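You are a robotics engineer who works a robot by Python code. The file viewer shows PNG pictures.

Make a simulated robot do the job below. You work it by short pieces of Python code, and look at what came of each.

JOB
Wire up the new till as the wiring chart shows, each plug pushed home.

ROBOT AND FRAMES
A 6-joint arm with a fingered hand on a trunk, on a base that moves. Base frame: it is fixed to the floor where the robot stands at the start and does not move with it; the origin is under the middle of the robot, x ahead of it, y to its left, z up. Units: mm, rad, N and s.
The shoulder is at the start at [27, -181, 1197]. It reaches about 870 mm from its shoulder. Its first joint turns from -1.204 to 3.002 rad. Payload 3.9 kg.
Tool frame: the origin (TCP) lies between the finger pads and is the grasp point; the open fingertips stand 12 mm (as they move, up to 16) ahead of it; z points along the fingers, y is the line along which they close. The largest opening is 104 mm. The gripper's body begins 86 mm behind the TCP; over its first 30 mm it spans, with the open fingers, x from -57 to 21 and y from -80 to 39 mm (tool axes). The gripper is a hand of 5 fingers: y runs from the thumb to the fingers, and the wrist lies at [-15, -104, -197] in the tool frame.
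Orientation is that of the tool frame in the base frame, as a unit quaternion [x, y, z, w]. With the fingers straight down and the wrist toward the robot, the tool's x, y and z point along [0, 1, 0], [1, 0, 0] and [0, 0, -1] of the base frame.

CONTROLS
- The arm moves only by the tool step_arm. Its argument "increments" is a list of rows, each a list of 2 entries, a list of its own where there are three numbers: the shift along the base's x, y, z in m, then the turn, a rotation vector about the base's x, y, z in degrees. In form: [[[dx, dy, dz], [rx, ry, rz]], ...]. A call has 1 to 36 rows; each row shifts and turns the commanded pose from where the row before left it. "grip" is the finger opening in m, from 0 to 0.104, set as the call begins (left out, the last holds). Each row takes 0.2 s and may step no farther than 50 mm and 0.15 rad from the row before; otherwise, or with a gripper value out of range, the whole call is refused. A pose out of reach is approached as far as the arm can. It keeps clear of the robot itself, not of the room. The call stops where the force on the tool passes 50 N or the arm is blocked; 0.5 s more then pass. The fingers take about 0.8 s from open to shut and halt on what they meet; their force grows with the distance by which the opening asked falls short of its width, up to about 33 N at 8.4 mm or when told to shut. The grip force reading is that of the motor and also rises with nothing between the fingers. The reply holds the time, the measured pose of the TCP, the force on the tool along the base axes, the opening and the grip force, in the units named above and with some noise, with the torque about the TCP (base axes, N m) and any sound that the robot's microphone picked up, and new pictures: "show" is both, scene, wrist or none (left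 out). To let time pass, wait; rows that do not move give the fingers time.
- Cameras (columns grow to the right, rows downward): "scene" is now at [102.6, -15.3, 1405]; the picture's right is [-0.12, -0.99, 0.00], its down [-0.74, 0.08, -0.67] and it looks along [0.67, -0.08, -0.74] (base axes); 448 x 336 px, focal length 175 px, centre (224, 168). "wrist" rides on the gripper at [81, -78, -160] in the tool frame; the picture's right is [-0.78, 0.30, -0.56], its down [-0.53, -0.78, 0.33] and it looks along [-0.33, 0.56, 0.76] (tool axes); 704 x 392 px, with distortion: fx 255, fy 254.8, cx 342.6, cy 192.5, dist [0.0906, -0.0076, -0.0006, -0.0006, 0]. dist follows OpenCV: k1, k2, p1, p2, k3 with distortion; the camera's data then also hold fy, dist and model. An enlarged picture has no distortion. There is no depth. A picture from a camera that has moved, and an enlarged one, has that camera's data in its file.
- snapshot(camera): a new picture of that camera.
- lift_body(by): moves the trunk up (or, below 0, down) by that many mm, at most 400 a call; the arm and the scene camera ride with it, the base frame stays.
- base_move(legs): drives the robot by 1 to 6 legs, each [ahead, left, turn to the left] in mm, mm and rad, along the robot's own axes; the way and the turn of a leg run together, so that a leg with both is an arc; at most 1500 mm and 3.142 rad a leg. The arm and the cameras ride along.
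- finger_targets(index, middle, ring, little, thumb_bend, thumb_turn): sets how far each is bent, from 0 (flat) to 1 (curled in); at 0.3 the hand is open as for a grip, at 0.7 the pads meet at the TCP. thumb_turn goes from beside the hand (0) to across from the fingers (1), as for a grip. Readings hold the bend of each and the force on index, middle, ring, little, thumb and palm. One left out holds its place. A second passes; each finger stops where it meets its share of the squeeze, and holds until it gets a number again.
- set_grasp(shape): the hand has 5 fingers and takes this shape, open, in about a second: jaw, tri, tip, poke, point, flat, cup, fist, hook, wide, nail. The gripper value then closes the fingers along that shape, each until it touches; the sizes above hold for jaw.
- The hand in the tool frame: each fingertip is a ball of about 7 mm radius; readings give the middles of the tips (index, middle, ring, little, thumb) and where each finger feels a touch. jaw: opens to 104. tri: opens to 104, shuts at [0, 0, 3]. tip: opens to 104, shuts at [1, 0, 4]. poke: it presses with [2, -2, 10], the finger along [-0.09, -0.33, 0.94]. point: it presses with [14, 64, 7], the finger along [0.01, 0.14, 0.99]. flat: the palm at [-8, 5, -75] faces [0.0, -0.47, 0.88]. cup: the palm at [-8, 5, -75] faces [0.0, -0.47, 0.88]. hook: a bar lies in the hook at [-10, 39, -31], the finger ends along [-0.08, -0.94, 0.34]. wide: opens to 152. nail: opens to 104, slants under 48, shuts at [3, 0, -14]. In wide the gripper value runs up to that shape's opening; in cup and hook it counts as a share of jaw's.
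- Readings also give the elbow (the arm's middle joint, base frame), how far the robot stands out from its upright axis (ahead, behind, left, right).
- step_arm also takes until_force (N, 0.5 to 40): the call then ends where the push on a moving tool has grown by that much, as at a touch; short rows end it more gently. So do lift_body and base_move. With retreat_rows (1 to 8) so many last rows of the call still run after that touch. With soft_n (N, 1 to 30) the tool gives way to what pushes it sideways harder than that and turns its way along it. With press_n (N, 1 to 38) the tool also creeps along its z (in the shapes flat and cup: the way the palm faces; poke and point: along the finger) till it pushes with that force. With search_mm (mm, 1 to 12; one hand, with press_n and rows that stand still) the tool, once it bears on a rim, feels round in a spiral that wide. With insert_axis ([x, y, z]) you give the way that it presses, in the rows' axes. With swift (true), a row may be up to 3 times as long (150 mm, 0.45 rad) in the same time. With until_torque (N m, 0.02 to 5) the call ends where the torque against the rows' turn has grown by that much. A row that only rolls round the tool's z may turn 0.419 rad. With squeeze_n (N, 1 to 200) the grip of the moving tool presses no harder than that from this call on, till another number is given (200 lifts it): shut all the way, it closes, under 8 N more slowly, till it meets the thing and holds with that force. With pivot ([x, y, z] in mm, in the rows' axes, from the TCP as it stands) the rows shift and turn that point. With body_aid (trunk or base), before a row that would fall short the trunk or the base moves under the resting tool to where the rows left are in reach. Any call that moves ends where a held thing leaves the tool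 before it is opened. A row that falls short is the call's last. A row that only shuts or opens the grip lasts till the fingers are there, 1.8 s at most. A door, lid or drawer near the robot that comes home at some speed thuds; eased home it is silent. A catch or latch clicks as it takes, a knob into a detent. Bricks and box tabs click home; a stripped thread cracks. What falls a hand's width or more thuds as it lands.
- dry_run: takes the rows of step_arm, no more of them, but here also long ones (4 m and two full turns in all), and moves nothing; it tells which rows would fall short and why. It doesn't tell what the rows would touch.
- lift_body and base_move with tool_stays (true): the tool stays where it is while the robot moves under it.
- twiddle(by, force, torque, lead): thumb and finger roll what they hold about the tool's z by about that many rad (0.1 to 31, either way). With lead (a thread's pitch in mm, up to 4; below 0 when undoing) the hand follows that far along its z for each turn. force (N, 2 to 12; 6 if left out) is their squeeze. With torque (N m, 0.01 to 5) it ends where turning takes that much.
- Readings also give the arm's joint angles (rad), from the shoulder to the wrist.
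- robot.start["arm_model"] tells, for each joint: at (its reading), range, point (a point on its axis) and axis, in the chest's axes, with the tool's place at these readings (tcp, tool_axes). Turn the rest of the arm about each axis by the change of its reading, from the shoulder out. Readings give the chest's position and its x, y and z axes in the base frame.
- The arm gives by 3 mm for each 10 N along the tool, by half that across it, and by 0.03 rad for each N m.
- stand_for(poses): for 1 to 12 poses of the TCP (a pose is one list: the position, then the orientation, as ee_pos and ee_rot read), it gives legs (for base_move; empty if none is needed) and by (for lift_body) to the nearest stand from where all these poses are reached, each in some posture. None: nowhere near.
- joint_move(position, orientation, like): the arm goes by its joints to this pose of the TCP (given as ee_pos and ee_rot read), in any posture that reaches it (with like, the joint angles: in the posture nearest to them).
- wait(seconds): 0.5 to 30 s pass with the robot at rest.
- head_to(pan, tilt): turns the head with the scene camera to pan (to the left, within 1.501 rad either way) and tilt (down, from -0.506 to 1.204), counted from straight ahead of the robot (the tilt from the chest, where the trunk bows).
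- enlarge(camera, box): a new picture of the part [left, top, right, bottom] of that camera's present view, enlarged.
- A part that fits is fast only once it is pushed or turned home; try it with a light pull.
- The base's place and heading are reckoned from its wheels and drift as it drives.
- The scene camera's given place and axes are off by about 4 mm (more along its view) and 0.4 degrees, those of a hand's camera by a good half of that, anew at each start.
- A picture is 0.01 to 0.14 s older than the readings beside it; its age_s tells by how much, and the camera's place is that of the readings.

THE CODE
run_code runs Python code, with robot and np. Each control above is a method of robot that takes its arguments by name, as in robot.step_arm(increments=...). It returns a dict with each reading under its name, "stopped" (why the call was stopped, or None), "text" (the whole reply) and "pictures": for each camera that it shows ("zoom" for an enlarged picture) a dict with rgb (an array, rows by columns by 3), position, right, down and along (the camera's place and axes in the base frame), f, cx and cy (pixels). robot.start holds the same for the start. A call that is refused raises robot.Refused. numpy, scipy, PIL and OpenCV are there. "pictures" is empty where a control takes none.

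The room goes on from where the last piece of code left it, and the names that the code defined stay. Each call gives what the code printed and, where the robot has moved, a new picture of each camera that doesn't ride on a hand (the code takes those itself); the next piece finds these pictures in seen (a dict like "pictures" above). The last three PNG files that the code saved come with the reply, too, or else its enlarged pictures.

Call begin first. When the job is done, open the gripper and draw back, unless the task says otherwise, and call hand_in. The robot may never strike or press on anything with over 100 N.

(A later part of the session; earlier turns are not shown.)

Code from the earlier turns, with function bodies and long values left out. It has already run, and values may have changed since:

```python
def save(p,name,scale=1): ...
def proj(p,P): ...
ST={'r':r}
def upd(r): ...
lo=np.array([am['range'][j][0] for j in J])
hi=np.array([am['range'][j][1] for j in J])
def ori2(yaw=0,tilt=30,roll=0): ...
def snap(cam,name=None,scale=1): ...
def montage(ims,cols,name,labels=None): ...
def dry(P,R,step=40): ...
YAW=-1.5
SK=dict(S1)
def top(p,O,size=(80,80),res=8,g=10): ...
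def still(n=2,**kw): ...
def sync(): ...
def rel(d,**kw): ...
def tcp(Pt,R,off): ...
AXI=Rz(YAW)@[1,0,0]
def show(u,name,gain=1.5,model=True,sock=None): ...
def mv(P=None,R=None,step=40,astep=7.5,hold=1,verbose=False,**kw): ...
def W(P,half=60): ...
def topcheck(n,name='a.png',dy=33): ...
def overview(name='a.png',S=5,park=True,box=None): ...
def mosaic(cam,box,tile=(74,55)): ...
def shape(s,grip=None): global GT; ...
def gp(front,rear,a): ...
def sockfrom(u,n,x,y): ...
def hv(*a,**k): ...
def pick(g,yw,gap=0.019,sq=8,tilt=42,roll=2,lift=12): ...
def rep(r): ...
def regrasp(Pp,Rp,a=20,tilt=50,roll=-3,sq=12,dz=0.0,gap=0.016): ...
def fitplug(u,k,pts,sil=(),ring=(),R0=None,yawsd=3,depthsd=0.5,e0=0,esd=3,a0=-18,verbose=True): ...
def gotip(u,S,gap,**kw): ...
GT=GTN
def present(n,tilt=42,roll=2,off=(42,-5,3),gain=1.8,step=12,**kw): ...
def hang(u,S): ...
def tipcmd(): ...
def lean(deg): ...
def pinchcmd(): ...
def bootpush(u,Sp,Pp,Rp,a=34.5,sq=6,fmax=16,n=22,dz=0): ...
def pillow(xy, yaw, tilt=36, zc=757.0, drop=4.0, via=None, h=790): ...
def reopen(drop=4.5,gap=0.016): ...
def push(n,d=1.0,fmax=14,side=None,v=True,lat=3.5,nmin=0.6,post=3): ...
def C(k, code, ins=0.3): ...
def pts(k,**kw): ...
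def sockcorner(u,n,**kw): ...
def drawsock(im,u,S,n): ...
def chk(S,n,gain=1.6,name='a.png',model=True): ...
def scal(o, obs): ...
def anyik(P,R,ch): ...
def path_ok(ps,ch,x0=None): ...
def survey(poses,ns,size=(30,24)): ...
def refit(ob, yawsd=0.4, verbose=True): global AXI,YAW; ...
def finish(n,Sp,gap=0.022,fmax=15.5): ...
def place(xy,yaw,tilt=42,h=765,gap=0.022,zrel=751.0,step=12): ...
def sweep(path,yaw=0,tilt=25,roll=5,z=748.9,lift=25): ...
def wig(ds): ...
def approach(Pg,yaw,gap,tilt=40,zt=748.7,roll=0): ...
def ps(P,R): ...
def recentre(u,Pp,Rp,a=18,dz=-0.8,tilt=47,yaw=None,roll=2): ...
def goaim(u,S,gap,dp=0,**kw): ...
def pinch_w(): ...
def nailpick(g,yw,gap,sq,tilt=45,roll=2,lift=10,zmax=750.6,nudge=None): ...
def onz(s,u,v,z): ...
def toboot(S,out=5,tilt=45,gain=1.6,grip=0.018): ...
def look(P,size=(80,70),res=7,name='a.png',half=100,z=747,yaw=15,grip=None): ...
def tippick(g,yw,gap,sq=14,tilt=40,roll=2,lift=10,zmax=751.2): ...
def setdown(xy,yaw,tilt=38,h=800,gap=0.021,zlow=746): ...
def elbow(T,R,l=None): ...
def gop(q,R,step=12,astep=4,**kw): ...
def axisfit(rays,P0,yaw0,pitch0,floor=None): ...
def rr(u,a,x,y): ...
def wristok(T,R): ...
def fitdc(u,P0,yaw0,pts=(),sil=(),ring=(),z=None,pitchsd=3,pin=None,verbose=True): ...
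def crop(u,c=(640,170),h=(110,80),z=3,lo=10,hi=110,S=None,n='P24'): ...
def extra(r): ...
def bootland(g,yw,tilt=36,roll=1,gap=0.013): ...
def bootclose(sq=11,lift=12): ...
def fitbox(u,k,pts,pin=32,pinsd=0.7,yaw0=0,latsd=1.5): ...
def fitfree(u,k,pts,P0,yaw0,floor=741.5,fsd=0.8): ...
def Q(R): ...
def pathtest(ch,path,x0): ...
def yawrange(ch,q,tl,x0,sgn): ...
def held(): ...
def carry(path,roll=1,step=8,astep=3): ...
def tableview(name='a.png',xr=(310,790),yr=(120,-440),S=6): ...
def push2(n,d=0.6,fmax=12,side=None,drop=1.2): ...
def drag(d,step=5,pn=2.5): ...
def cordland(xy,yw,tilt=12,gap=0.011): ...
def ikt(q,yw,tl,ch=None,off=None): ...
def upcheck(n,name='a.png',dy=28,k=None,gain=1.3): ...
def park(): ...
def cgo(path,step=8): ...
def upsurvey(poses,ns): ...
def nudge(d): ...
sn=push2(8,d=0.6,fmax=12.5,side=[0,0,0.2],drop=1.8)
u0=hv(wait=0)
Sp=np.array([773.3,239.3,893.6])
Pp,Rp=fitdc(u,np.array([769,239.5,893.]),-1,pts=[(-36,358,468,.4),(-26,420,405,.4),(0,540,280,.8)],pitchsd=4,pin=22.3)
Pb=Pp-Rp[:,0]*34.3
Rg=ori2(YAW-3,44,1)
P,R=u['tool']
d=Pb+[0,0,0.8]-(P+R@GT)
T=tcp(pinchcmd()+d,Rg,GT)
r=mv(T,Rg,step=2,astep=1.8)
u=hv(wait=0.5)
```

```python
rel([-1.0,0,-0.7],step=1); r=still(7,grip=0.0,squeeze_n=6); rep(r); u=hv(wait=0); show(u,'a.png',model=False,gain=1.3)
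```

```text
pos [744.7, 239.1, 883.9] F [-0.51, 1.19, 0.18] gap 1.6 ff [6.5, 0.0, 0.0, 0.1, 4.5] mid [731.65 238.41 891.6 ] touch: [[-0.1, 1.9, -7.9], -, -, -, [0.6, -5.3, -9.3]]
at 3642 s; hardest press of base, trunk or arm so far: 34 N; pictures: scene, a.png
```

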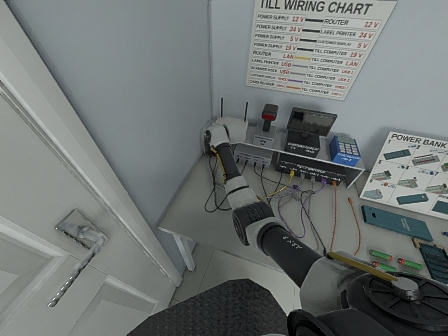

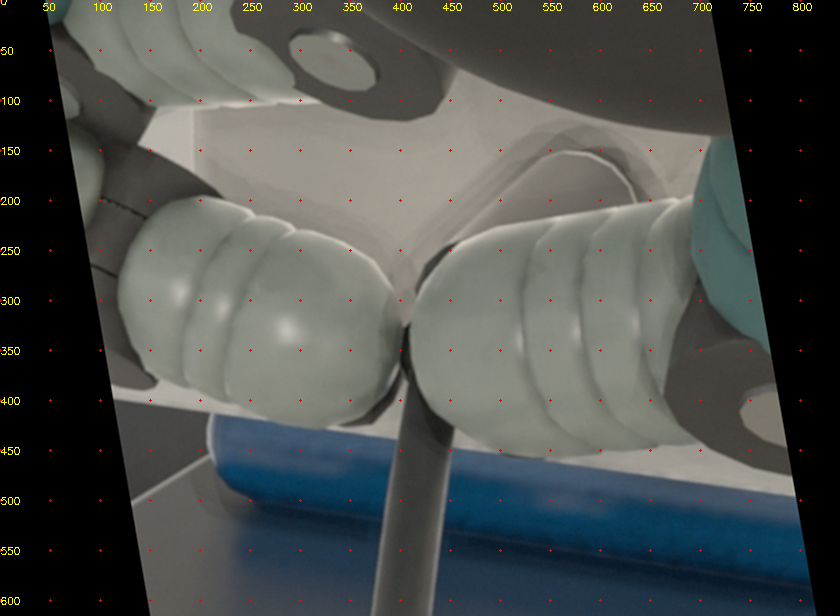

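```python
r=rel([0,0.9,0],step=0.5); r=still(3); rep(r)
sn=push2(10,d=0.8,fmax=7,side=[0,0,0.05],drop=1.5); u=hv(wait=0); show(u,'a.png',model=False,gain=1.3); rep(ST['r']); print(sn)
```

```text
pos [745.8, 240.4, 884.0] F [-1.0, 0.38, 0.39] gap 1.6 ff [5.6, 0.0, 0.0, 0.0, 5.1] mid [732.75 239.71 891.7 ] touch: [[-0.2, 1.8, -8.2], -, -, -, [1.3, -4.9, -10.7]] 
1: x747 F(-2.0 0.5 0.5) N6/5
1: x747 F(-3.7 0.5 -0.2) N7/6
1: x746 F(-5.0 1.3 0.1) N7/6
1: x746 F(-5.1 1.0 0.2) N7/6
1: x747 F(-6.0 1.0 0.2) N7/6
1: x747 F(-6.9 0.6 0.3) N7/8
1: x748 F(-7.4 0.5 0.4) N7/7
pos [748.5, 241.0, 883.2] F [-7.43, 0.47, 0.37] gap 2.3 ff [7.0, 0.1, 0.0, 0.0, 7.2] mid [735.51 240.06 891.68] touch: [[-0.1, 0.8, -9.8], -, -, -, [3.2, -5.2, -12.2]] 
False
at 3650 s; hardest press of base, trunk or arm so far: 34 N; pictures: scene, a.png
```

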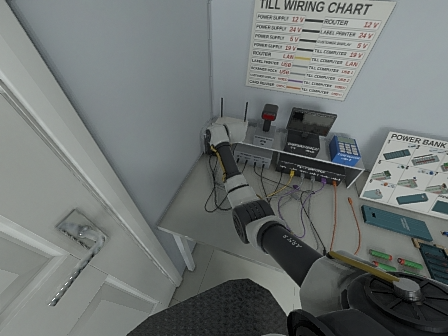

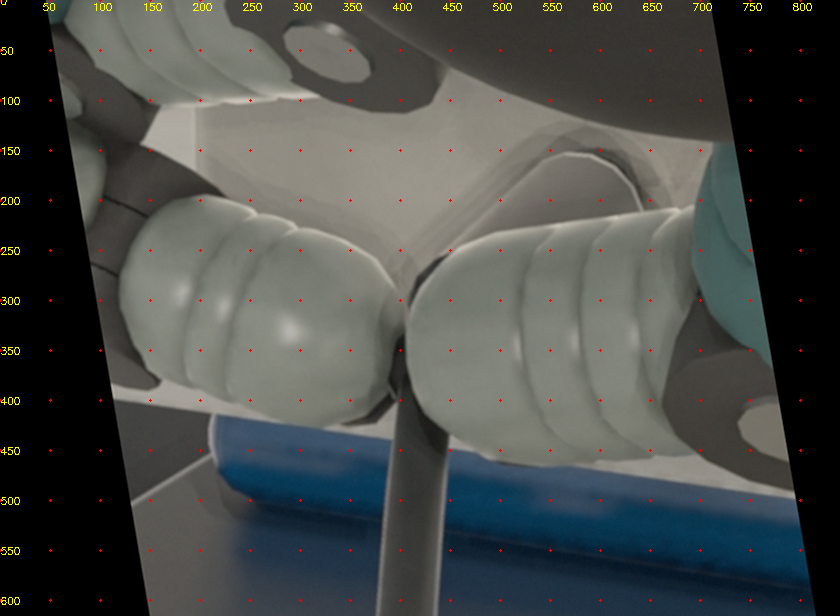

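```python
sn=push2(14,d=0.8,fmax=14.5,side=[0,0.02,0.1],drop=2.0); u=hv(wait=0); show(u,'a.png',model=False,gain=1.3); rep(ST['r']); print(sn)
```

```text
1: x750 F(-5.8 1.1 0.3) N7/6
1: x751 F(-5.2 0.9 1.0) N7/6
1: x751 F(-7.1 0.5 -0.3) N8/8
1: x751 F(-7.9 0.1 0.1) N8/8
1: x751 F(-8.4 0.2 -0.0) N9/8
1: x752 F(-11.4 0.3 0.0) N11/10
1: x752 F(-13.4 0.7 0.1) N13/11
1: x752 F(-13.9 0.7 -0.1) N13/12
1: x752 F(-15.1 0.3 0.0) N14/13
pos [751.9, 242.4, 884.3] F [-15.14, 0.34, 0.02] gap 3.6 ff [14.1, 0.0, 0.0, 0.0, 12.6] mid [738.37 240.58 892.18] touch: [[1.0, 1.1, -9.2], -, -, -, [1.0, -6.0, -8.8]] 
False
at 3658 s; hardest press of base, trunk or arm so far: 34 N; pictures: scene, a.png
```

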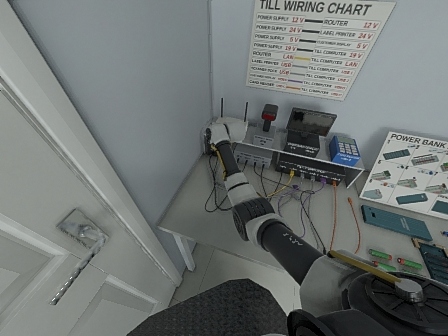

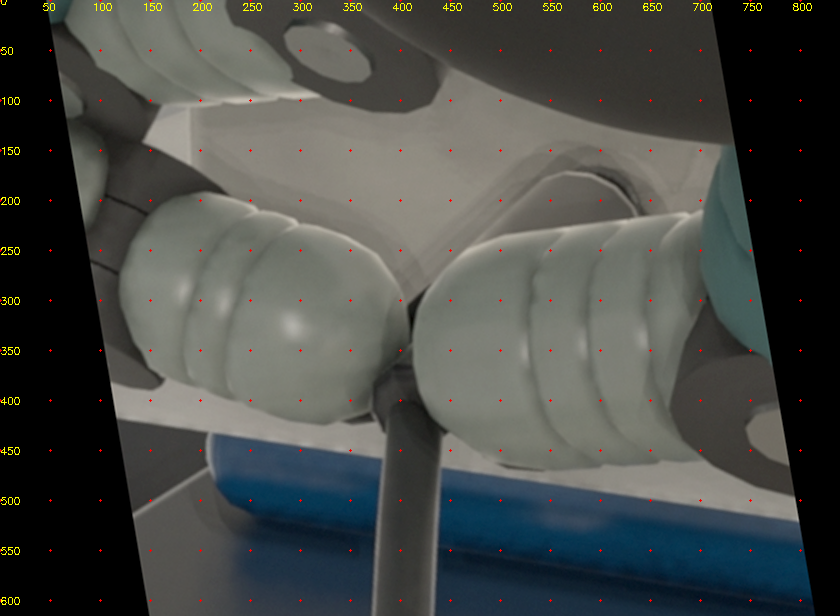

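```python
sn=False
for k in range(4):
    s_=push(1,d=0.1,fmax=20,side=[0,0.05,0.6]); sn=sn or s_
    if s_ or -np.array(ST['r'].get('mean force',ST['r']['wrist_force']))[0]<9: break
u=hv(wait=0); show(u,'a.png',model=False,gain=1.3); rep(ST['r']); print(sn)
```

```text
1: x751 F(-15.6 0.7 -0.2) N14/13
1: x751 F(-15.0 0.9 -0.2) N14/13
1: x754 F(-12.8 1.4 -0.3) N13/11
1: x754 F(-11.8 1.0 0.1) N13/11
pos [753.9, 242.6, 886.1] F [-11.77, 1.02, 0.15] gap 3.8 ff [12.8, 0.0, 0.0, 0.1, 11.3] mid [740.08 240.59 894.41] touch: [[0.3, 0.4, -8.8], -, -, -, [1.9, -5.2, -10.4]] 
False
at 3662 s; hardest press of base, trunk or arm so far: 34 N; pictures: scene, a.png
```

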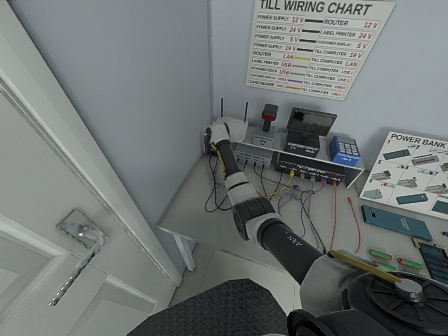

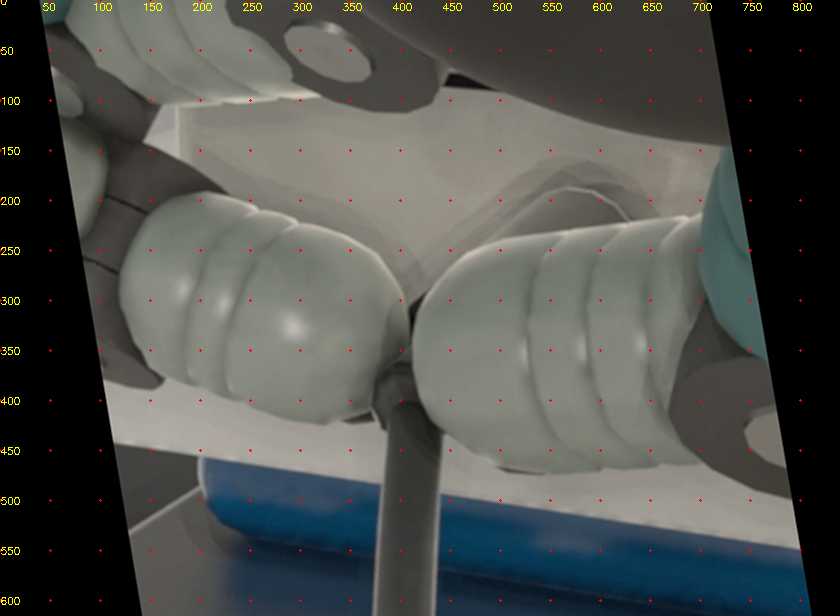

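```python
sn=push2(7,d=0.7,fmax=16,side=[0,0.15,0.1],drop=2.5); u=hv(wait=0); show(u,'a.png',model=False,gain=1.3); rep(ST['r']); print(sn)
```

```text
1: x755 F(-10.2 0.9 -0.3) N11/10 ['heard: snap']
pos [754.7, 242.0, 884.8] F [-10.23, 0.91, -0.32] gap 3.7 ff [11.2, 0.0, 0.1, 0.0, 10.0] mid [740.86 240.01 893.09] touch: [[0.8, 1.1, -9.0], -, -, -, [2.2, -6.0, -10.7]] ['heard: snap']
True
at 3663 s; hardest press of base, trunk or arm so far: 34 N; pictures: scene, a.png
```

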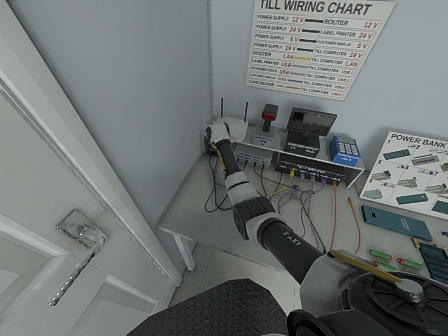

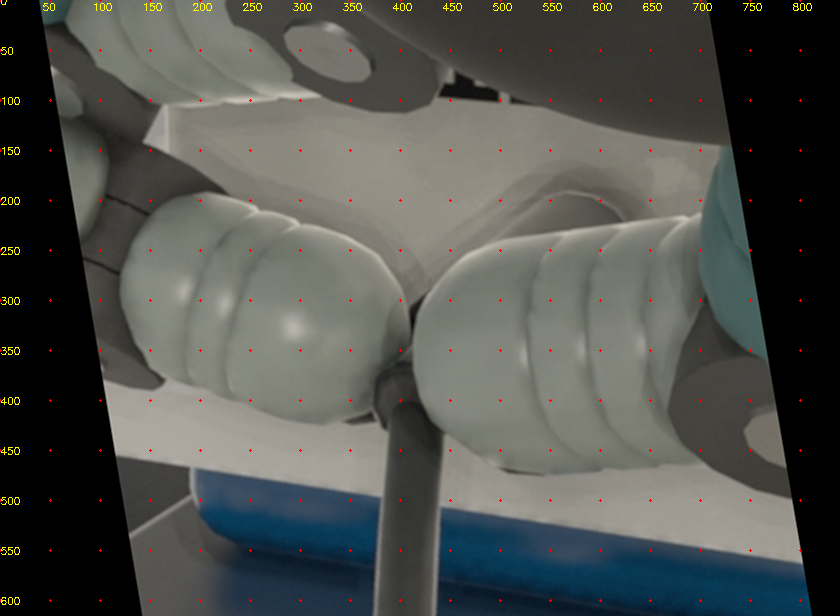

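```python
push2(7,d=0.7,fmax=14.5,side=[0,0.1,0.05],drop=3)
rel(-AXI*7,step=2); rep(ST['r']); r=still(5,grip=0.020); r=rel([-4,0,8],step=3,until_force=3); r=rel([-18,0,25],step=10); rep(r)
SK['R12']=np.array([773.3,239.2,893.2]); im=upcheck('R12',k='dc',dy=40)
```

```text
1: x755 F(-10.4 1.5 -0.3) N12/10
1: x755 F(-10.6 1.0 -0.2) N12/10
1: x756 F(-12.1 1.2 -0.1) N13/12
1: x757 F(-15.2 1.1 0.7) N14/14
pos [755.3, 241.3, 888.1] F [-3.3, 1.4, 0.1] gap 2.0 ff [7.7, 0.0, 0.1, 0.0, 5.7] mid [742.96 240.23 896.16] touch: [[0.6, 1.2, -8.2], -, -, -, [3.2, -4.4, -9.9]] 
pos [732.3, 240.3, 922.2] F [-0.6, 0.4, 0.0] gap 20.6 ff [0.0, 0.0, 0.1, 0.1, 0.0] mid [720.22 241.51 931.  ]
at 3673 s; hardest press of base, trunk or arm so far: 34 N; pictures: scene, a.png
```

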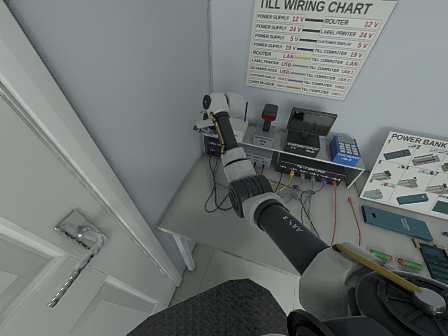

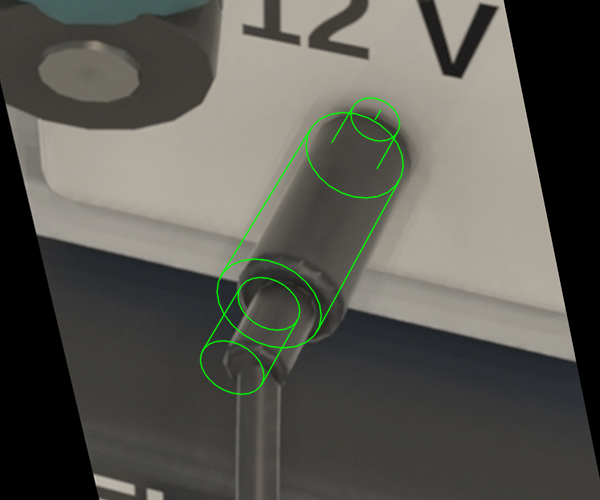

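```python
mv([640,260,960],ori2(10,25),step=20); mv([560,60,960],ori2(10,20),step=30)
r=upd(robot.base_move(legs=[[0,0,-0.42],[-130,0,0]],until_force=10)); sync(); print(r['stopped'],r['robot x, y, heading'],r['ee_pos'])
mv([480,-420,960],ori2(-10,15),step=30)
o=overview('a.png',S=6,park=False)
```

```text
None [-128.1, -28.1, 0.232] [406.8, -199.7, 958.3]
at 3686 s; hardest press of base, trunk or arm so far: 34 N; pictures: scene, a.png
```

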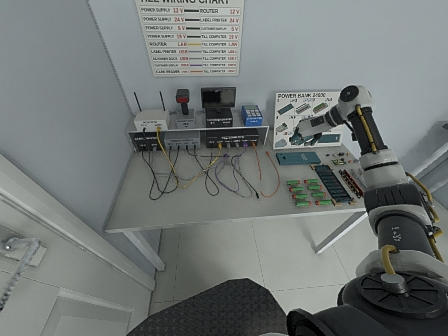

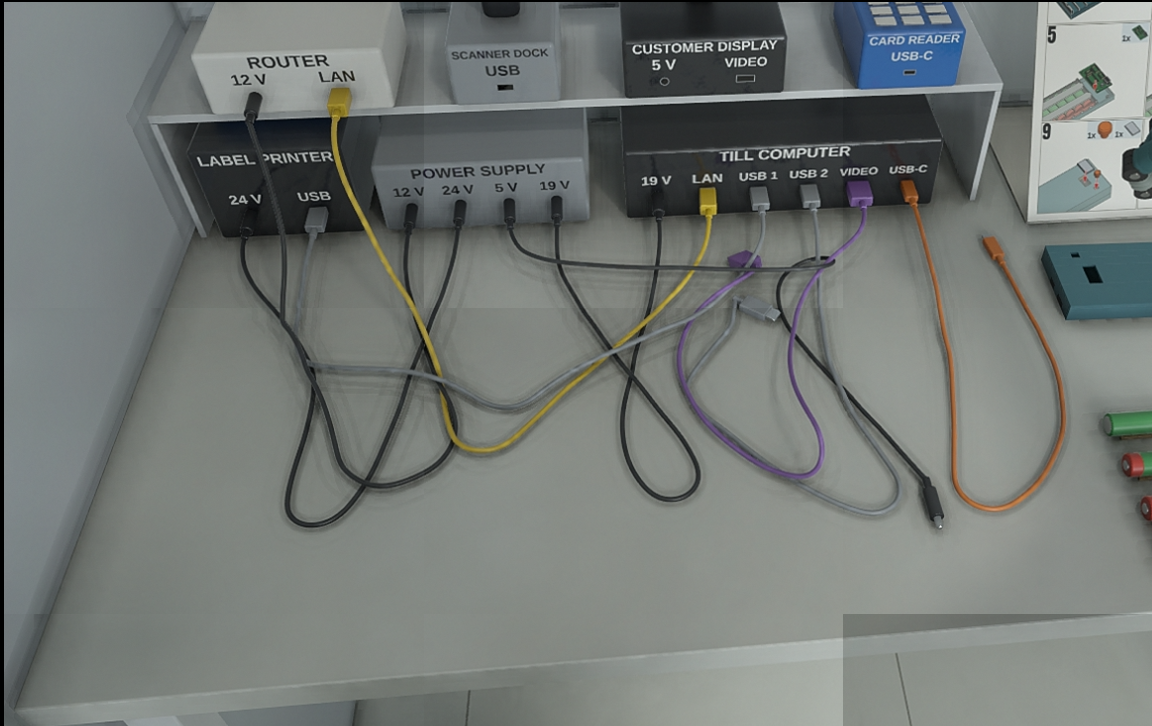

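```python
mv([450,-260,900],ori2(-5,8),step=30)
def okk(q,yw,tl): 
    R=ori2(yw,tl,0); return 'short' not in dry(tcp(q,R,GT),R)
for q in ([410,-255,749],[400,-150,850],[400,-60,800],[410,0,749],[400,-40,749],[390,60,749]):
    print(q,[(yw,okk(q,yw,3)) for yw in (10,0,-30,-60,-90,-105,-120)],[(yw,okk(q,yw,34)) for yw in (60,75,85)])
p=look([410,-255],size=(90,90),res=9,name='a.png',half=110,z=747,grip=0.05,yaw=0)
```

```text
[410, -255, 749] [(10, True), (0, True), (-30, True), (-60, True), (-90, True), (-105, True), (-120, True)] [(60, True), (75, False), (85, False)]
[400, -150, 850] [(10, True), (0, True), (-30, True), (-60, True), (-90, True), (-105, True), (-120, False)] [(60, True), (75, False), (85, False)]
[400, -60, 800] [(10, True), (0, True), (-30, True), (-60, False), (-90, False), (-105, False), (-120, False)] [(60, True), (75, False), (85, False)]
[410, 0, 749] [(10, True), (0, True), (-30, True), (-60, False), (-90, False), (-105, False), (-120, False)] [(60, True), (75, True), (85, False)]
[400, -40, 749] [(10, True), (0, True), (-30, True), (-60, False), (-90, False), (-105, False), (-120, False)] [(60, True), (75, True), (85, False)]
[390, 60, 749] [(10, True), (0, True), (-30, False), (-60, False), (-90, False), (-105, False), (-120, False)] [(60, True), (75, True), (85, False)]
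at 3689 s; hardest press of base, trunk or arm so far: 34 N; pictures: scene, a.png
```

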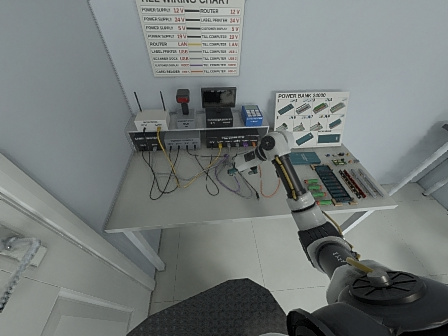

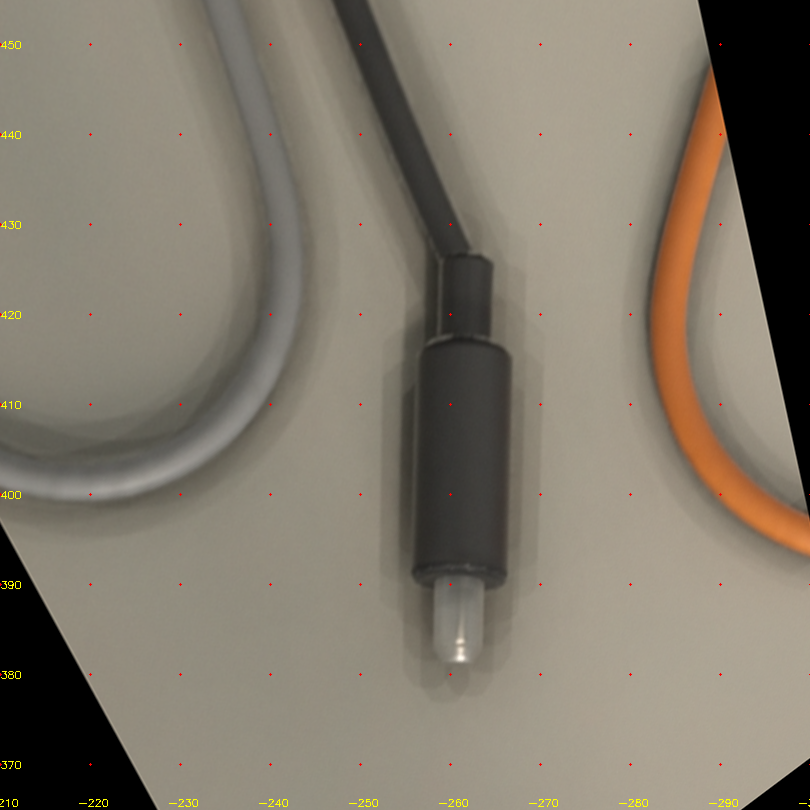

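```python
ok=nailpick([403,-261.3],0,0.017,8,tilt=4,roll=0,lift=15); print(ok)
```

```text
landed [ 0.7  -1.    0.16] tips [ 403.49 -245.65  749.06] [ 404.5  -277.55  750.07]
pos [407.2, -261.1, 735.0] F [0.58, -0.34, 2.67] gap 17.4 ff [1.3, 0.0, 0.0, 0.0, 0.1] mid [ 403.49 -261.43  749.16] touch: [[7.5, 10.6, -7.3], -, -, -, -] 
pos [407.3, -260.9, 735.1] F [0.28, 1.13, 3.04] gap 6.1 ff [8.1, 0.1, 0.0, 0.0, 6.4] mid [ 402.51 -262.23  749.73] touch: [[3.4, 4.3, -11.5], -, -, -, [2.8, -7.5, -13.4]] 
pos [406.3, -260.7, 748.1] F [0.0, 0.4, 0.7] gap 5.9 ff [6.6, 0.0, 0.0, 0.0, 6.3] mid [ 401.51 -262.01  762.73] touch: [[2.2, 4.4, -11.9], -, -, -, [3.1, -6.7, -12.8]] 
True
at 3700 s; hardest press of base, trunk or arm so far: 34 N; pictures: scene, a.png
```

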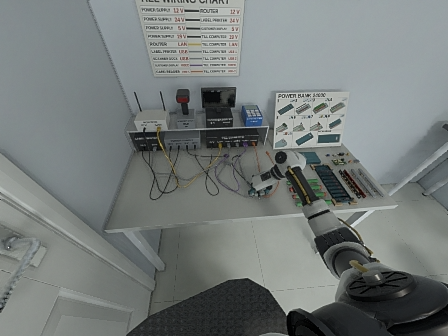

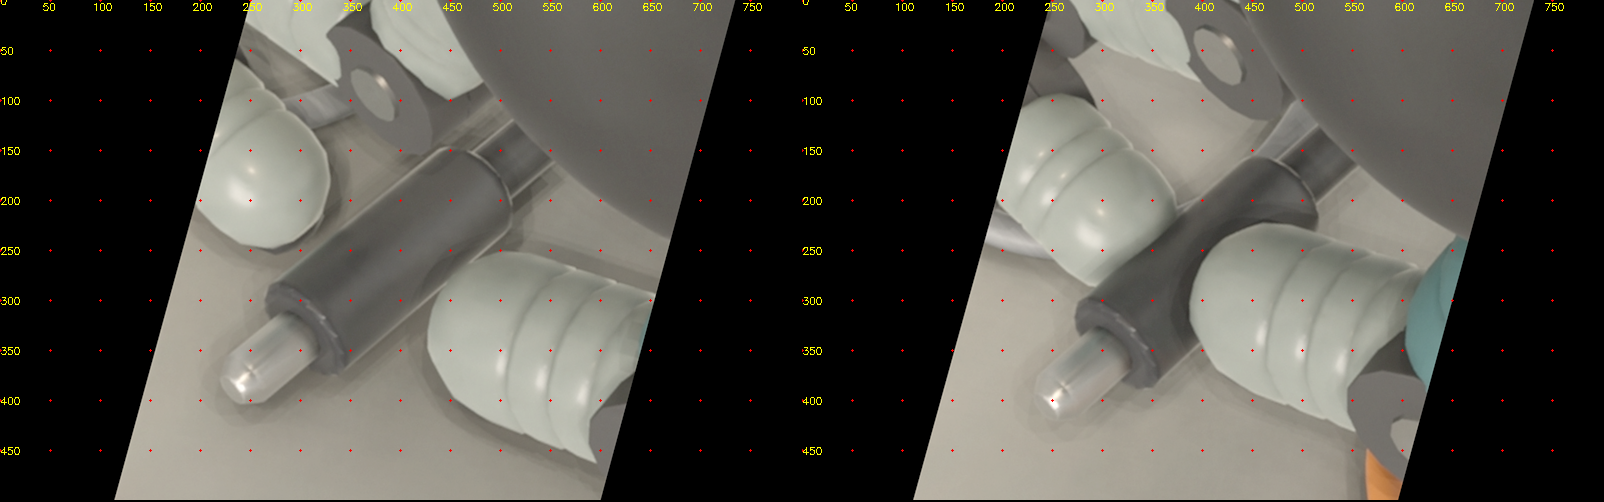

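```python
ok=carry([([380,-275,810],0,4),([350,-300,880],0,4)],roll=0,step=8,astep=4)
o=tableview('a.png',xr=(330,790),yr=(100,-440),S=6)
```

```text
[380, -275, 810] 0 gap 5.9 6.7 6.3 [-0.8, 0.0, 0.3] 
[350, -300, 880] 0 gap 5.6 6.5 6.3 [0.9, -1.2, -0.3]
at 3704 s; hardest press of base, trunk or arm so far: 34 N; pictures: scene, a.png
```

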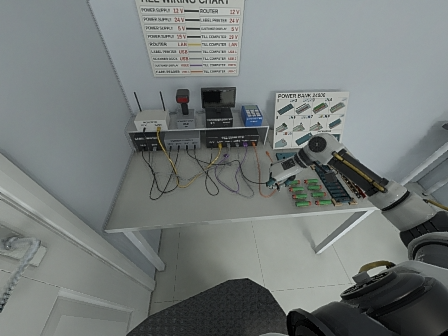

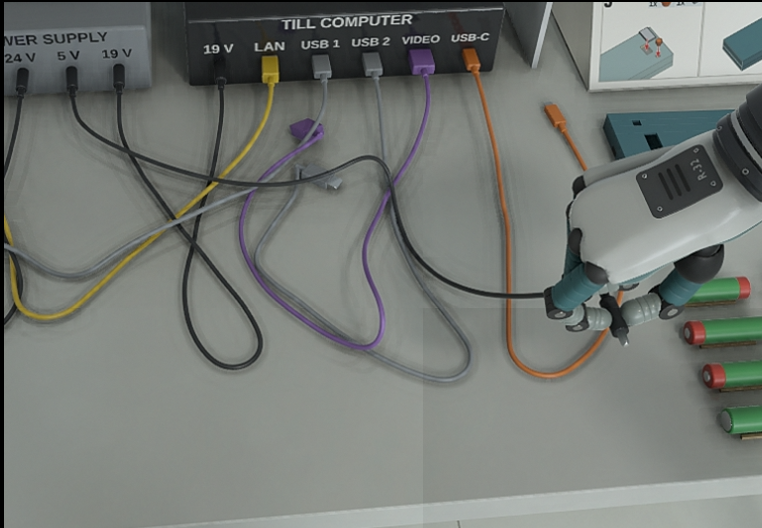

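```python
ok=carry([([370,-210,900],-45,4),([390,-150,900],-80,4)],roll=0,step=10,astep=5)
if ok:
    r=upd(robot.base_move(legs=[[-55,0,0.34]],tool_stays=True)); sync(); print(r['stopped'],r['robot x, y, heading']); rep(r)
for q in ([400,-40,870],[400,40,830],[400,90,800],[410,0,749],[400,30,749],[420,-20,749]):
    print(q,[(yw,okk(q,yw,4)) for yw in (-80,-95,-105,-115,-125)])
```

```text
[370, -210, 900] -45 gap 5.6 6.5 6.4 [-0.3, 0.2, -1.0] 
[390, -150, 900] -80 gap 5.5 6.5 6.5 [-0.2, -0.8, 0.2] 
None [-176.4, -45.6, 0.563]
pos [389.6, -160.0, 884.4] F [0.1, 0.7, 0.4] gap 5.5 ff [6.4, 0.1, 0.0, 0.1, 6.5] mid [ 387.64 -155.55  899.07] touch: [[2.8, 4.2, -10.7], -, -, -, [2.6, -6.2, -11.4]] 
[400, -40, 870] [(-80, True), (-95, True), (-105, True), (-115, True), (-125, True)]
[400, 40, 830] [(-80, True), (-95, True), (-105, True), (-115, True), (-125, True)]
[400, 90, 800] [(-80, False), (-95, False), (-105, False), (-115, False), (-125, False)]
[410, 0, 749] [(-80, True), (-95, True), (-105, True), (-115, True), (-125, True)]
[400, 30, 749] [(-80, True), (-95, True), (-105, True), (-115, True), (-125, True)]
[420, -20, 749] [(-80, True), (-95, True), (-105, True), (-115, True), (-125, True)]
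at 3712 s; hardest press of base, trunk or arm so far: 34 N; pictures: scene
```

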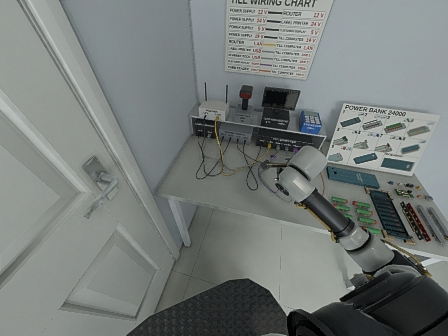

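```python
ok=carry([([405,-50,870],-100,4),([415,45,830],-115,4),([418,25,785],-125,4)],roll=0,step=9,astep=4)
o=tableview('a.png',xr=(300,790),yr=(200,-340),S=6)
```

```text
[405, -50, 870] -100 gap 5.5 6.4 6.6 [-0.5, -0.7, -0.2] 
[415, 45, 830] -115 gap 5.5 6.5 6.6 [0.0, 0.4, 0.0] 
[418, 25, 785] -125 gap 5.5 6.3 6.6 [-0.3, 0.3, -0.9]
at 3719 s; hardest press of base, trunk or arm so far: 34 N; pictures: scene, a.png
```

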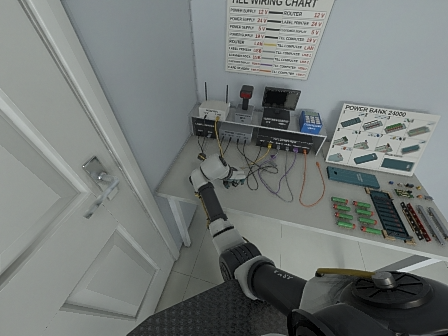

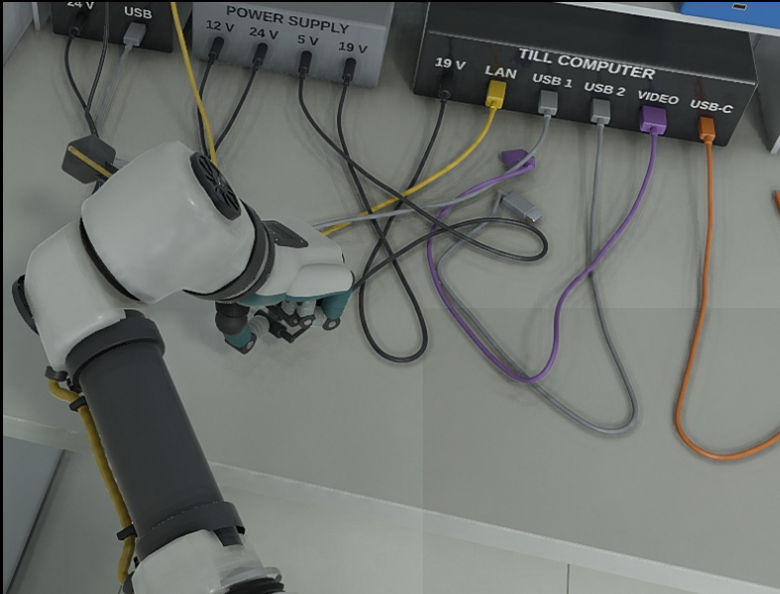

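```python
ok=carry([([385,0,880],-118,4),([335,-80,895],-118,4),([345,-70,860],-120,4),([385,-20,812],-122,4),([425,35,770],-122,4)],roll=0,step=9,astep=4)
o=tableview('a.png',xr=(300,790),yr=(200,-340),S=6); u=hv('b.png',size=(140,110),res=5,half=110)
```

```text
[385, 0, 880] -118 gap 5.5 6.5 6.6 [0.2, 0.3, -0.5] 
[335, -80, 895] -118 gap 5.5 6.4 6.6 [0.3, -0.4, -0.9] 
[345, -70, 860] -120 gap 5.5 6.3 6.6 [-0.8, 0.1, 0.3] 
[385, -20, 812] -122 gap 5.5 6.4 6.7 [0.2, 0.7, -0.2] 
[425, 35, 770] -122 gap 5.5 6.4 6.7 [-0.4, -0.4, -0.1]
at 3731 s; hardest press of base, trunk or arm so far: 34 N; pictures: scene, a.png, b.png
```

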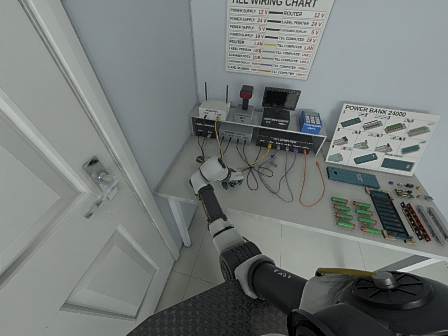

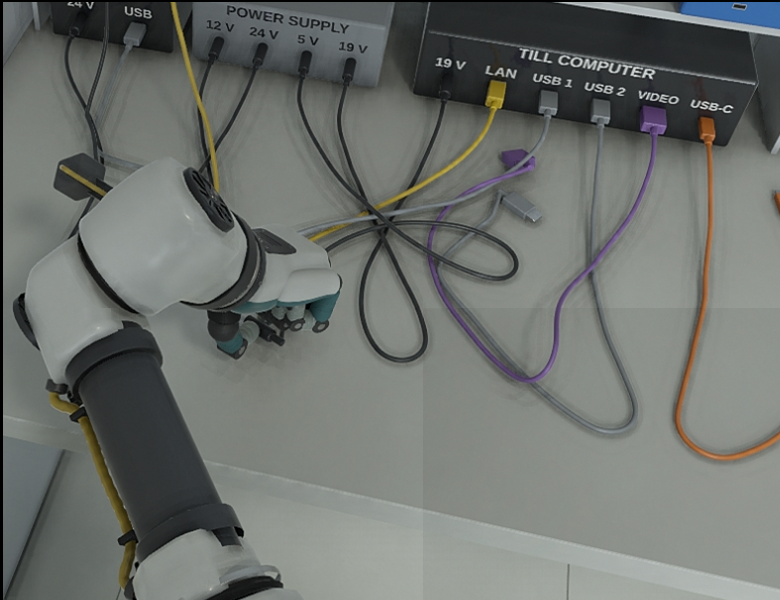

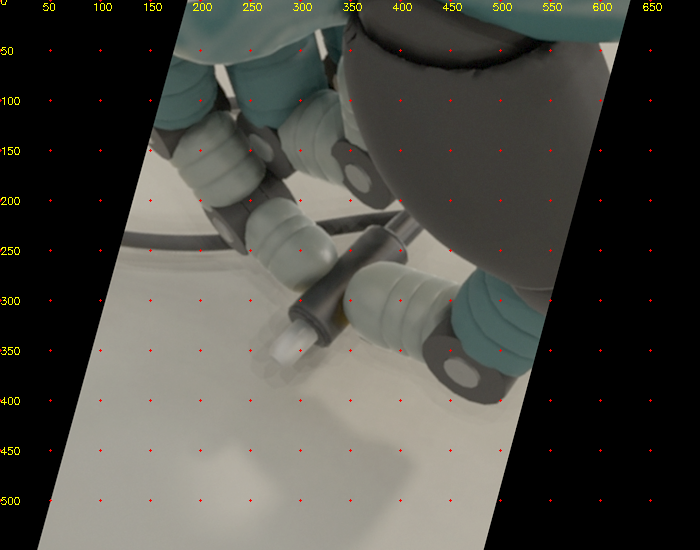

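```python
ok=carry([([430,-20,830],-122,4),([440,-115,850],-122,4)],roll=0,step=10,astep=4)
if ok:
    r=upd(robot.base_move(legs=[[165,-20,0]])); sync(); print(r['stopped'],r['robot x, y, heading']); rep(r)
for q in ([660,-45,850],[665,-45,749],[640,-45,749]):
    print(q,[(yw,okk(q,yw,4)) for yw in (-115,-125,-135,-145,-155)])
o=tableview('a.png',xr=(420,790),yr=(150,-300),S=6)
```

```text
[430, -20, 830] -122 gap 5.5 6.5 6.8 [-0.6, -0.5, -0.4] 
[440, -115, 850] -122 gap 5.5 6.5 6.8 [0.0, -0.1, 0.0] 
None [-22.1, 25.1, 0.56]
pos [592.3, -46.8, 834.7] F [0.4, 0.2, -0.4] gap 5.5 ff [6.4, 0.0, 0.0, 0.1, 6.7] mid [593.8  -42.12 849.35] touch: [[2.0, 4.4, -10.7], -, -, -, [2.4, -6.0, -11.4]] 
[660, -45, 850] [(-115, True), (-125, True), (-135, True), (-145, True), (-155, True)]
[665, -45, 749] [(-115, True), (-125, True), (-135, True), (-145, True), (-155, True)]
[640, -45, 749] [(-115, True), (-125, True), (-135, True), (-145, True), (-155, True)]
at 3738 s; hardest press of base, trunk or arm so far: 34 N; pictures: scene, a.png
```

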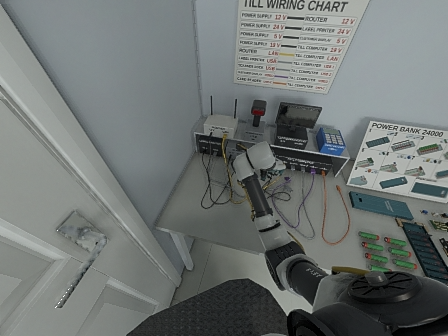

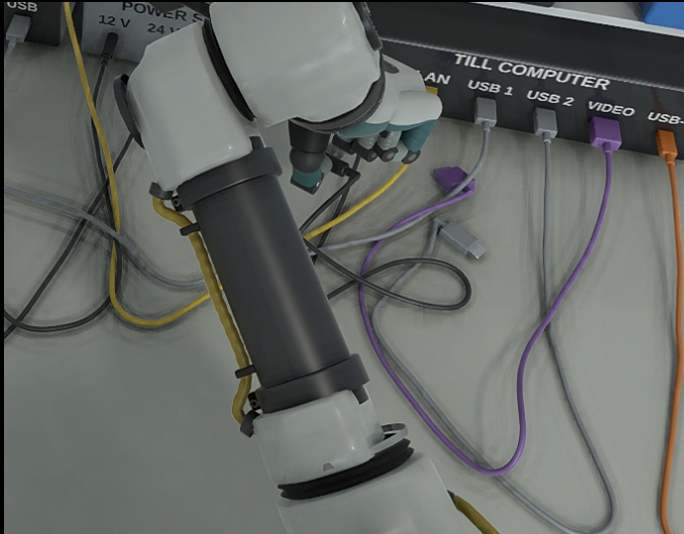

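```python
ok=carry([([640,-42,835],-138,4),([668,-40,805],-148,4)],roll=0,step=8,astep=4)
upd(robot.wait(seconds=0.5)); s=snap('wrist'); save(s,'b.png')
p=W([650,-40,748],200); save(dict(rgb=top(p,[640,-40,746],(170,180),5)),'a.png')
```

```text
[640, -42, 835] -138 gap 5.5 6.5 6.7 [-0.1, 0.4, 0.2] 
[668, -40, 805] -148 gap 5.5 6.4 6.8 [-0.3, 0.1, -0.1]
at 3742 s; hardest press of base, trunk or arm so far: 34 N; pictures: scene, b.png, a.png
```

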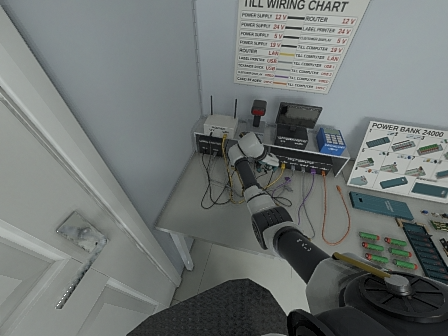

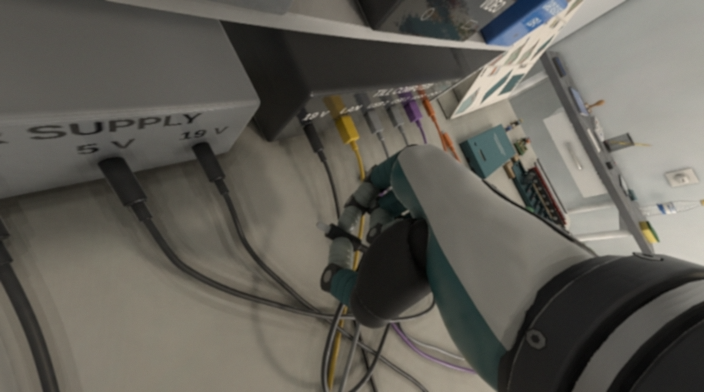

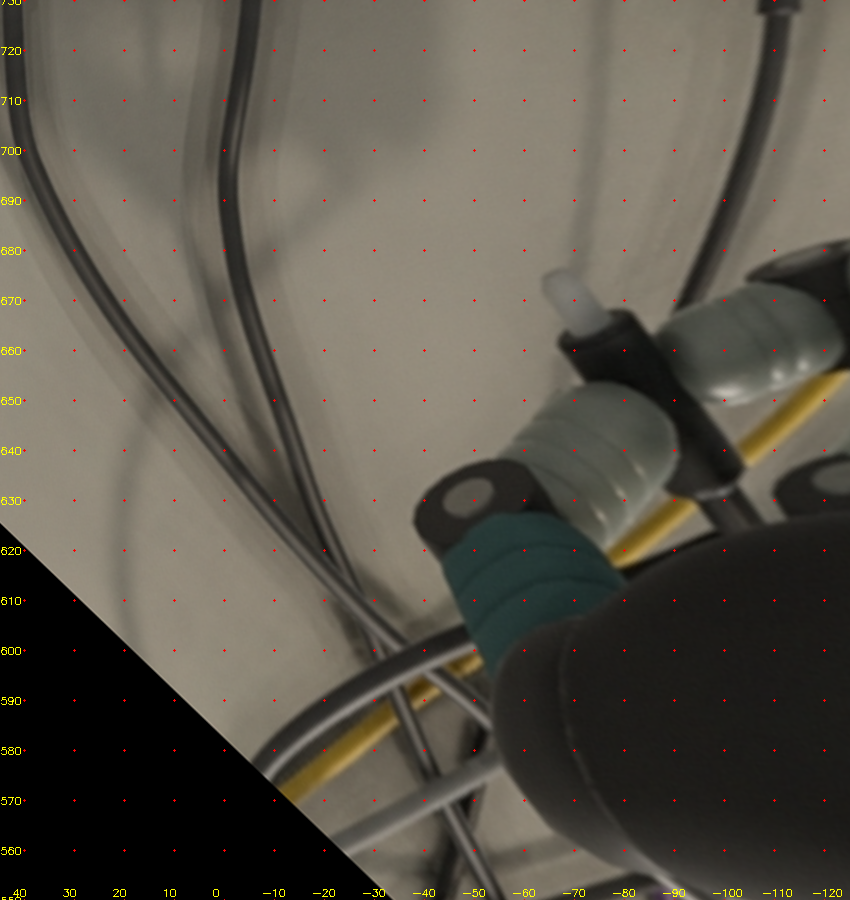

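```python
R=ori2(-158,2,0); print(dry(tcp([672,-45,749],R,GT),R))
r=mv(tcp([672,-45,790],R,GT),R,step=6,astep=3,until_force=3); rep(r)
r=mv(tcp([672,-45,758],R,GT),R,step=5,until_force=2.5); rep(r)
r=mv(tcp([672,-45,747],R,GT),R,step=2,until_force=2.0); rep(r)
r=still(6,grip=0.019); rel([0,0,30],step=6)
upd(robot.wait(seconds=0.5)); p=W([660,-45,748],160); save(dict(rgb=top(p,[655,-45,747],(130,130),6)),'a.png')
```

```text
every row is in reach
pos [668.4, -45.7, 776.3] F [0.9, 0.0, -0.4] gap 5.5 ff [6.3, 0.0, 0.0, 0.0, 6.8] mid [671.89 -42.88 791.09] touch: [[1.4, 4.7, -11.2], -, -, -, [2.5, -5.9, -12.5]] 
pos [668.7, -45.9, 743.8] F [0.1, -0.8, 0.3] gap 5.5 ff [6.4, 0.0, 0.0, 0.0, 6.8] mid [672.07 -43.09 758.62] touch: [[1.7, 3.8, -11.5], -, -, -, [1.2, -6.4, -12.9]] 
pos [667.7, -46.9, 734.4] F [-1.3, -0.6, 2.0] gap 5.5 ff [6.8, 0.0, 0.1, 0.0, 7.9] mid [671.1  -43.83 749.53] touch: [[2.8, 3.7, -10.7], -, -, -, [2.3, -6.1, -12.0]] ["stopped in row 6: the force on the tool changed by as much as was asked; the commanded pose now lies on the row's line, as far along as the tool got"]
at 3751 s; hardest press of base, trunk or arm so far: 34 N; pictures: scene, a.png
```

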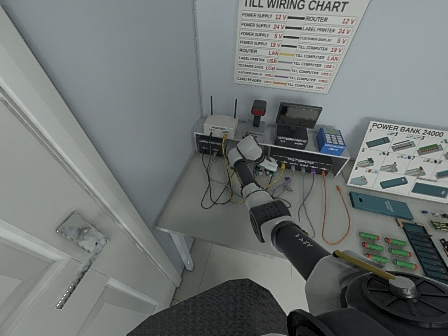

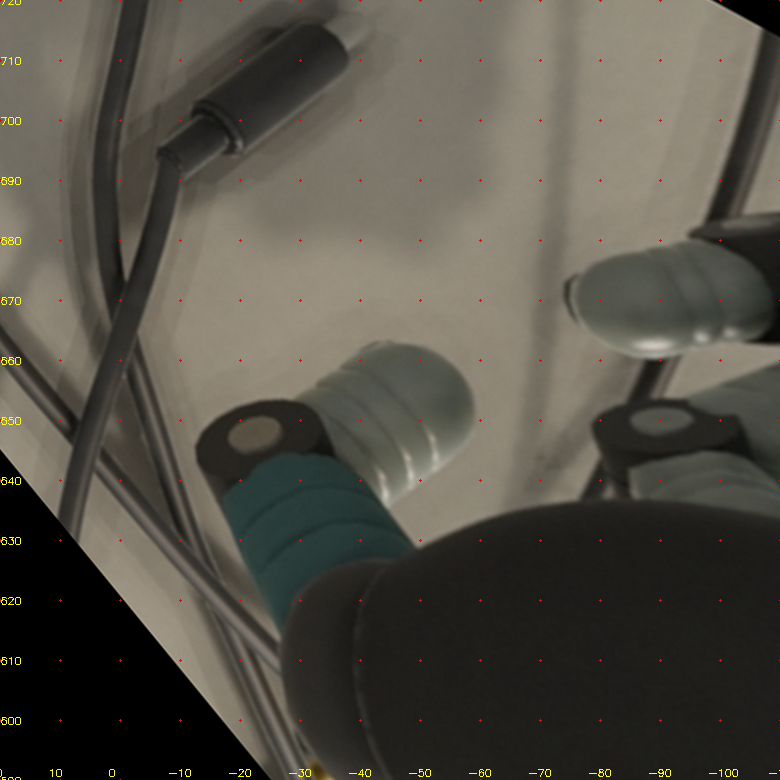

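```python
mv(tcp([630,-60,870],ori2(-150,2,0),GT),ori2(-150,2,0),step=12)
for q,yw,tl in (([600,-130,900],-100,4),([600,-220,920],-50,10),([640,-330,930],0,25)):
    R=ori2(yw,tl,0); t=dry(tcp(q,R,GT),R)
    if 'short' in t: print(q,t); break
    mv(tcp(q,R,GT),R,step=25,astep=7)
o=tableview('a.png',xr=(380,790),yr=(200,-300),S=6)
```

```text
[600, -220, 920] would fall short: row 3, 4, 5, 6, 7 (row 3: the arm can't take that pose from this posture; short by 13.0 mm and 0.122 rad; the last pose is in reach with the trunk moved by 100.0 mm; with body_aid the robot looks for a place from which the rows are in reach)
at 3756 s; hardest press of base, trunk or arm so far: 34 N; pictures: scene, a.png
```

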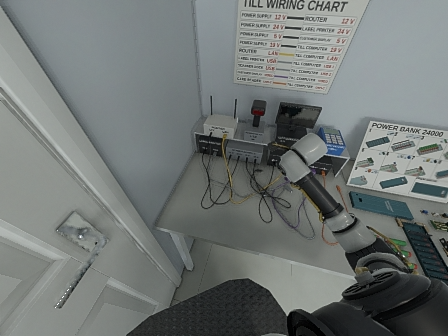

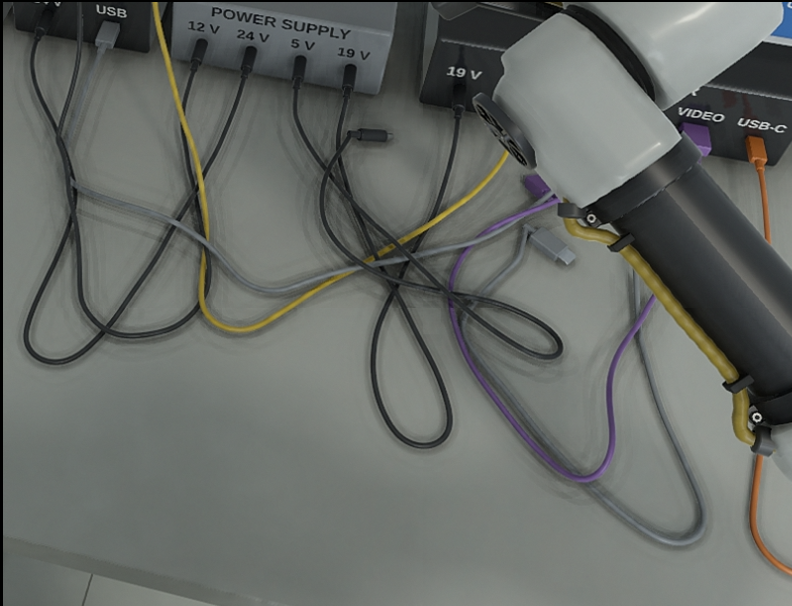

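```python
print(ST['r']['joint angles'],ST['r']['elbow'],lo,hi)
for q,yw,tl in (([560,-90,850],-70,0),([560,-60,830],-40,0),([560,-60,830],0,15),([560,-100,800],-90,0)):
    R=ori2(yw,tl,0); print(q,yw,dry(tcp(q,R,GT),R)[:120])
```

```text
[0.148, 0.777, 0.0, 2.002, 0.262, -1.635, 0.895] [263.9, -282.9, 960.2] [-1.15 -0.4   0.03 -2.86 -2.01 -3.  ] [2.97 2.57 2.51 2.86 2.01 3.  ]
[560, -90, 850] -70 every row is in reach
[560, -60, 830] -40 every row is in reach
[560, -60, 830] 0 every row is in reach
[560, -100, 800] -90 every row is in reach
at 3756 s; hardest press of base, trunk or arm so far: 34 N; pictures: scene
```

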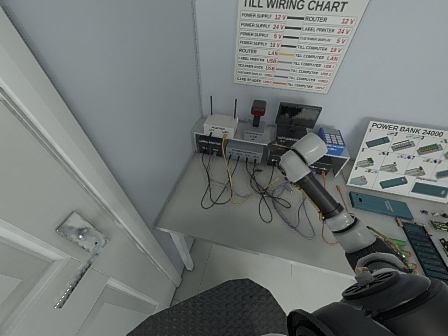

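```python
shape('tip',0.06)
R=ori2(-70,5,0); mv(tcp([575,-75,835],R,GT),R,step=20,astep=6); upd(robot.wait(seconds=0.5)); pa=W([560,-85,750],210)
R=ori2(0,12,0); mv(tcp([590,-20,840],R,GT),R,step=20,astep=6); upd(robot.wait(seconds=0.5)); pb=W([560,-85,750],210)
montage([top(p,[565,-75,750],(200,140),4.2) for p in (pa,pb)],2,'a.png')
```

```text
at 3764 s; hardest press of base, trunk or arm so far: 34 N; pictures: scene, a.png
```

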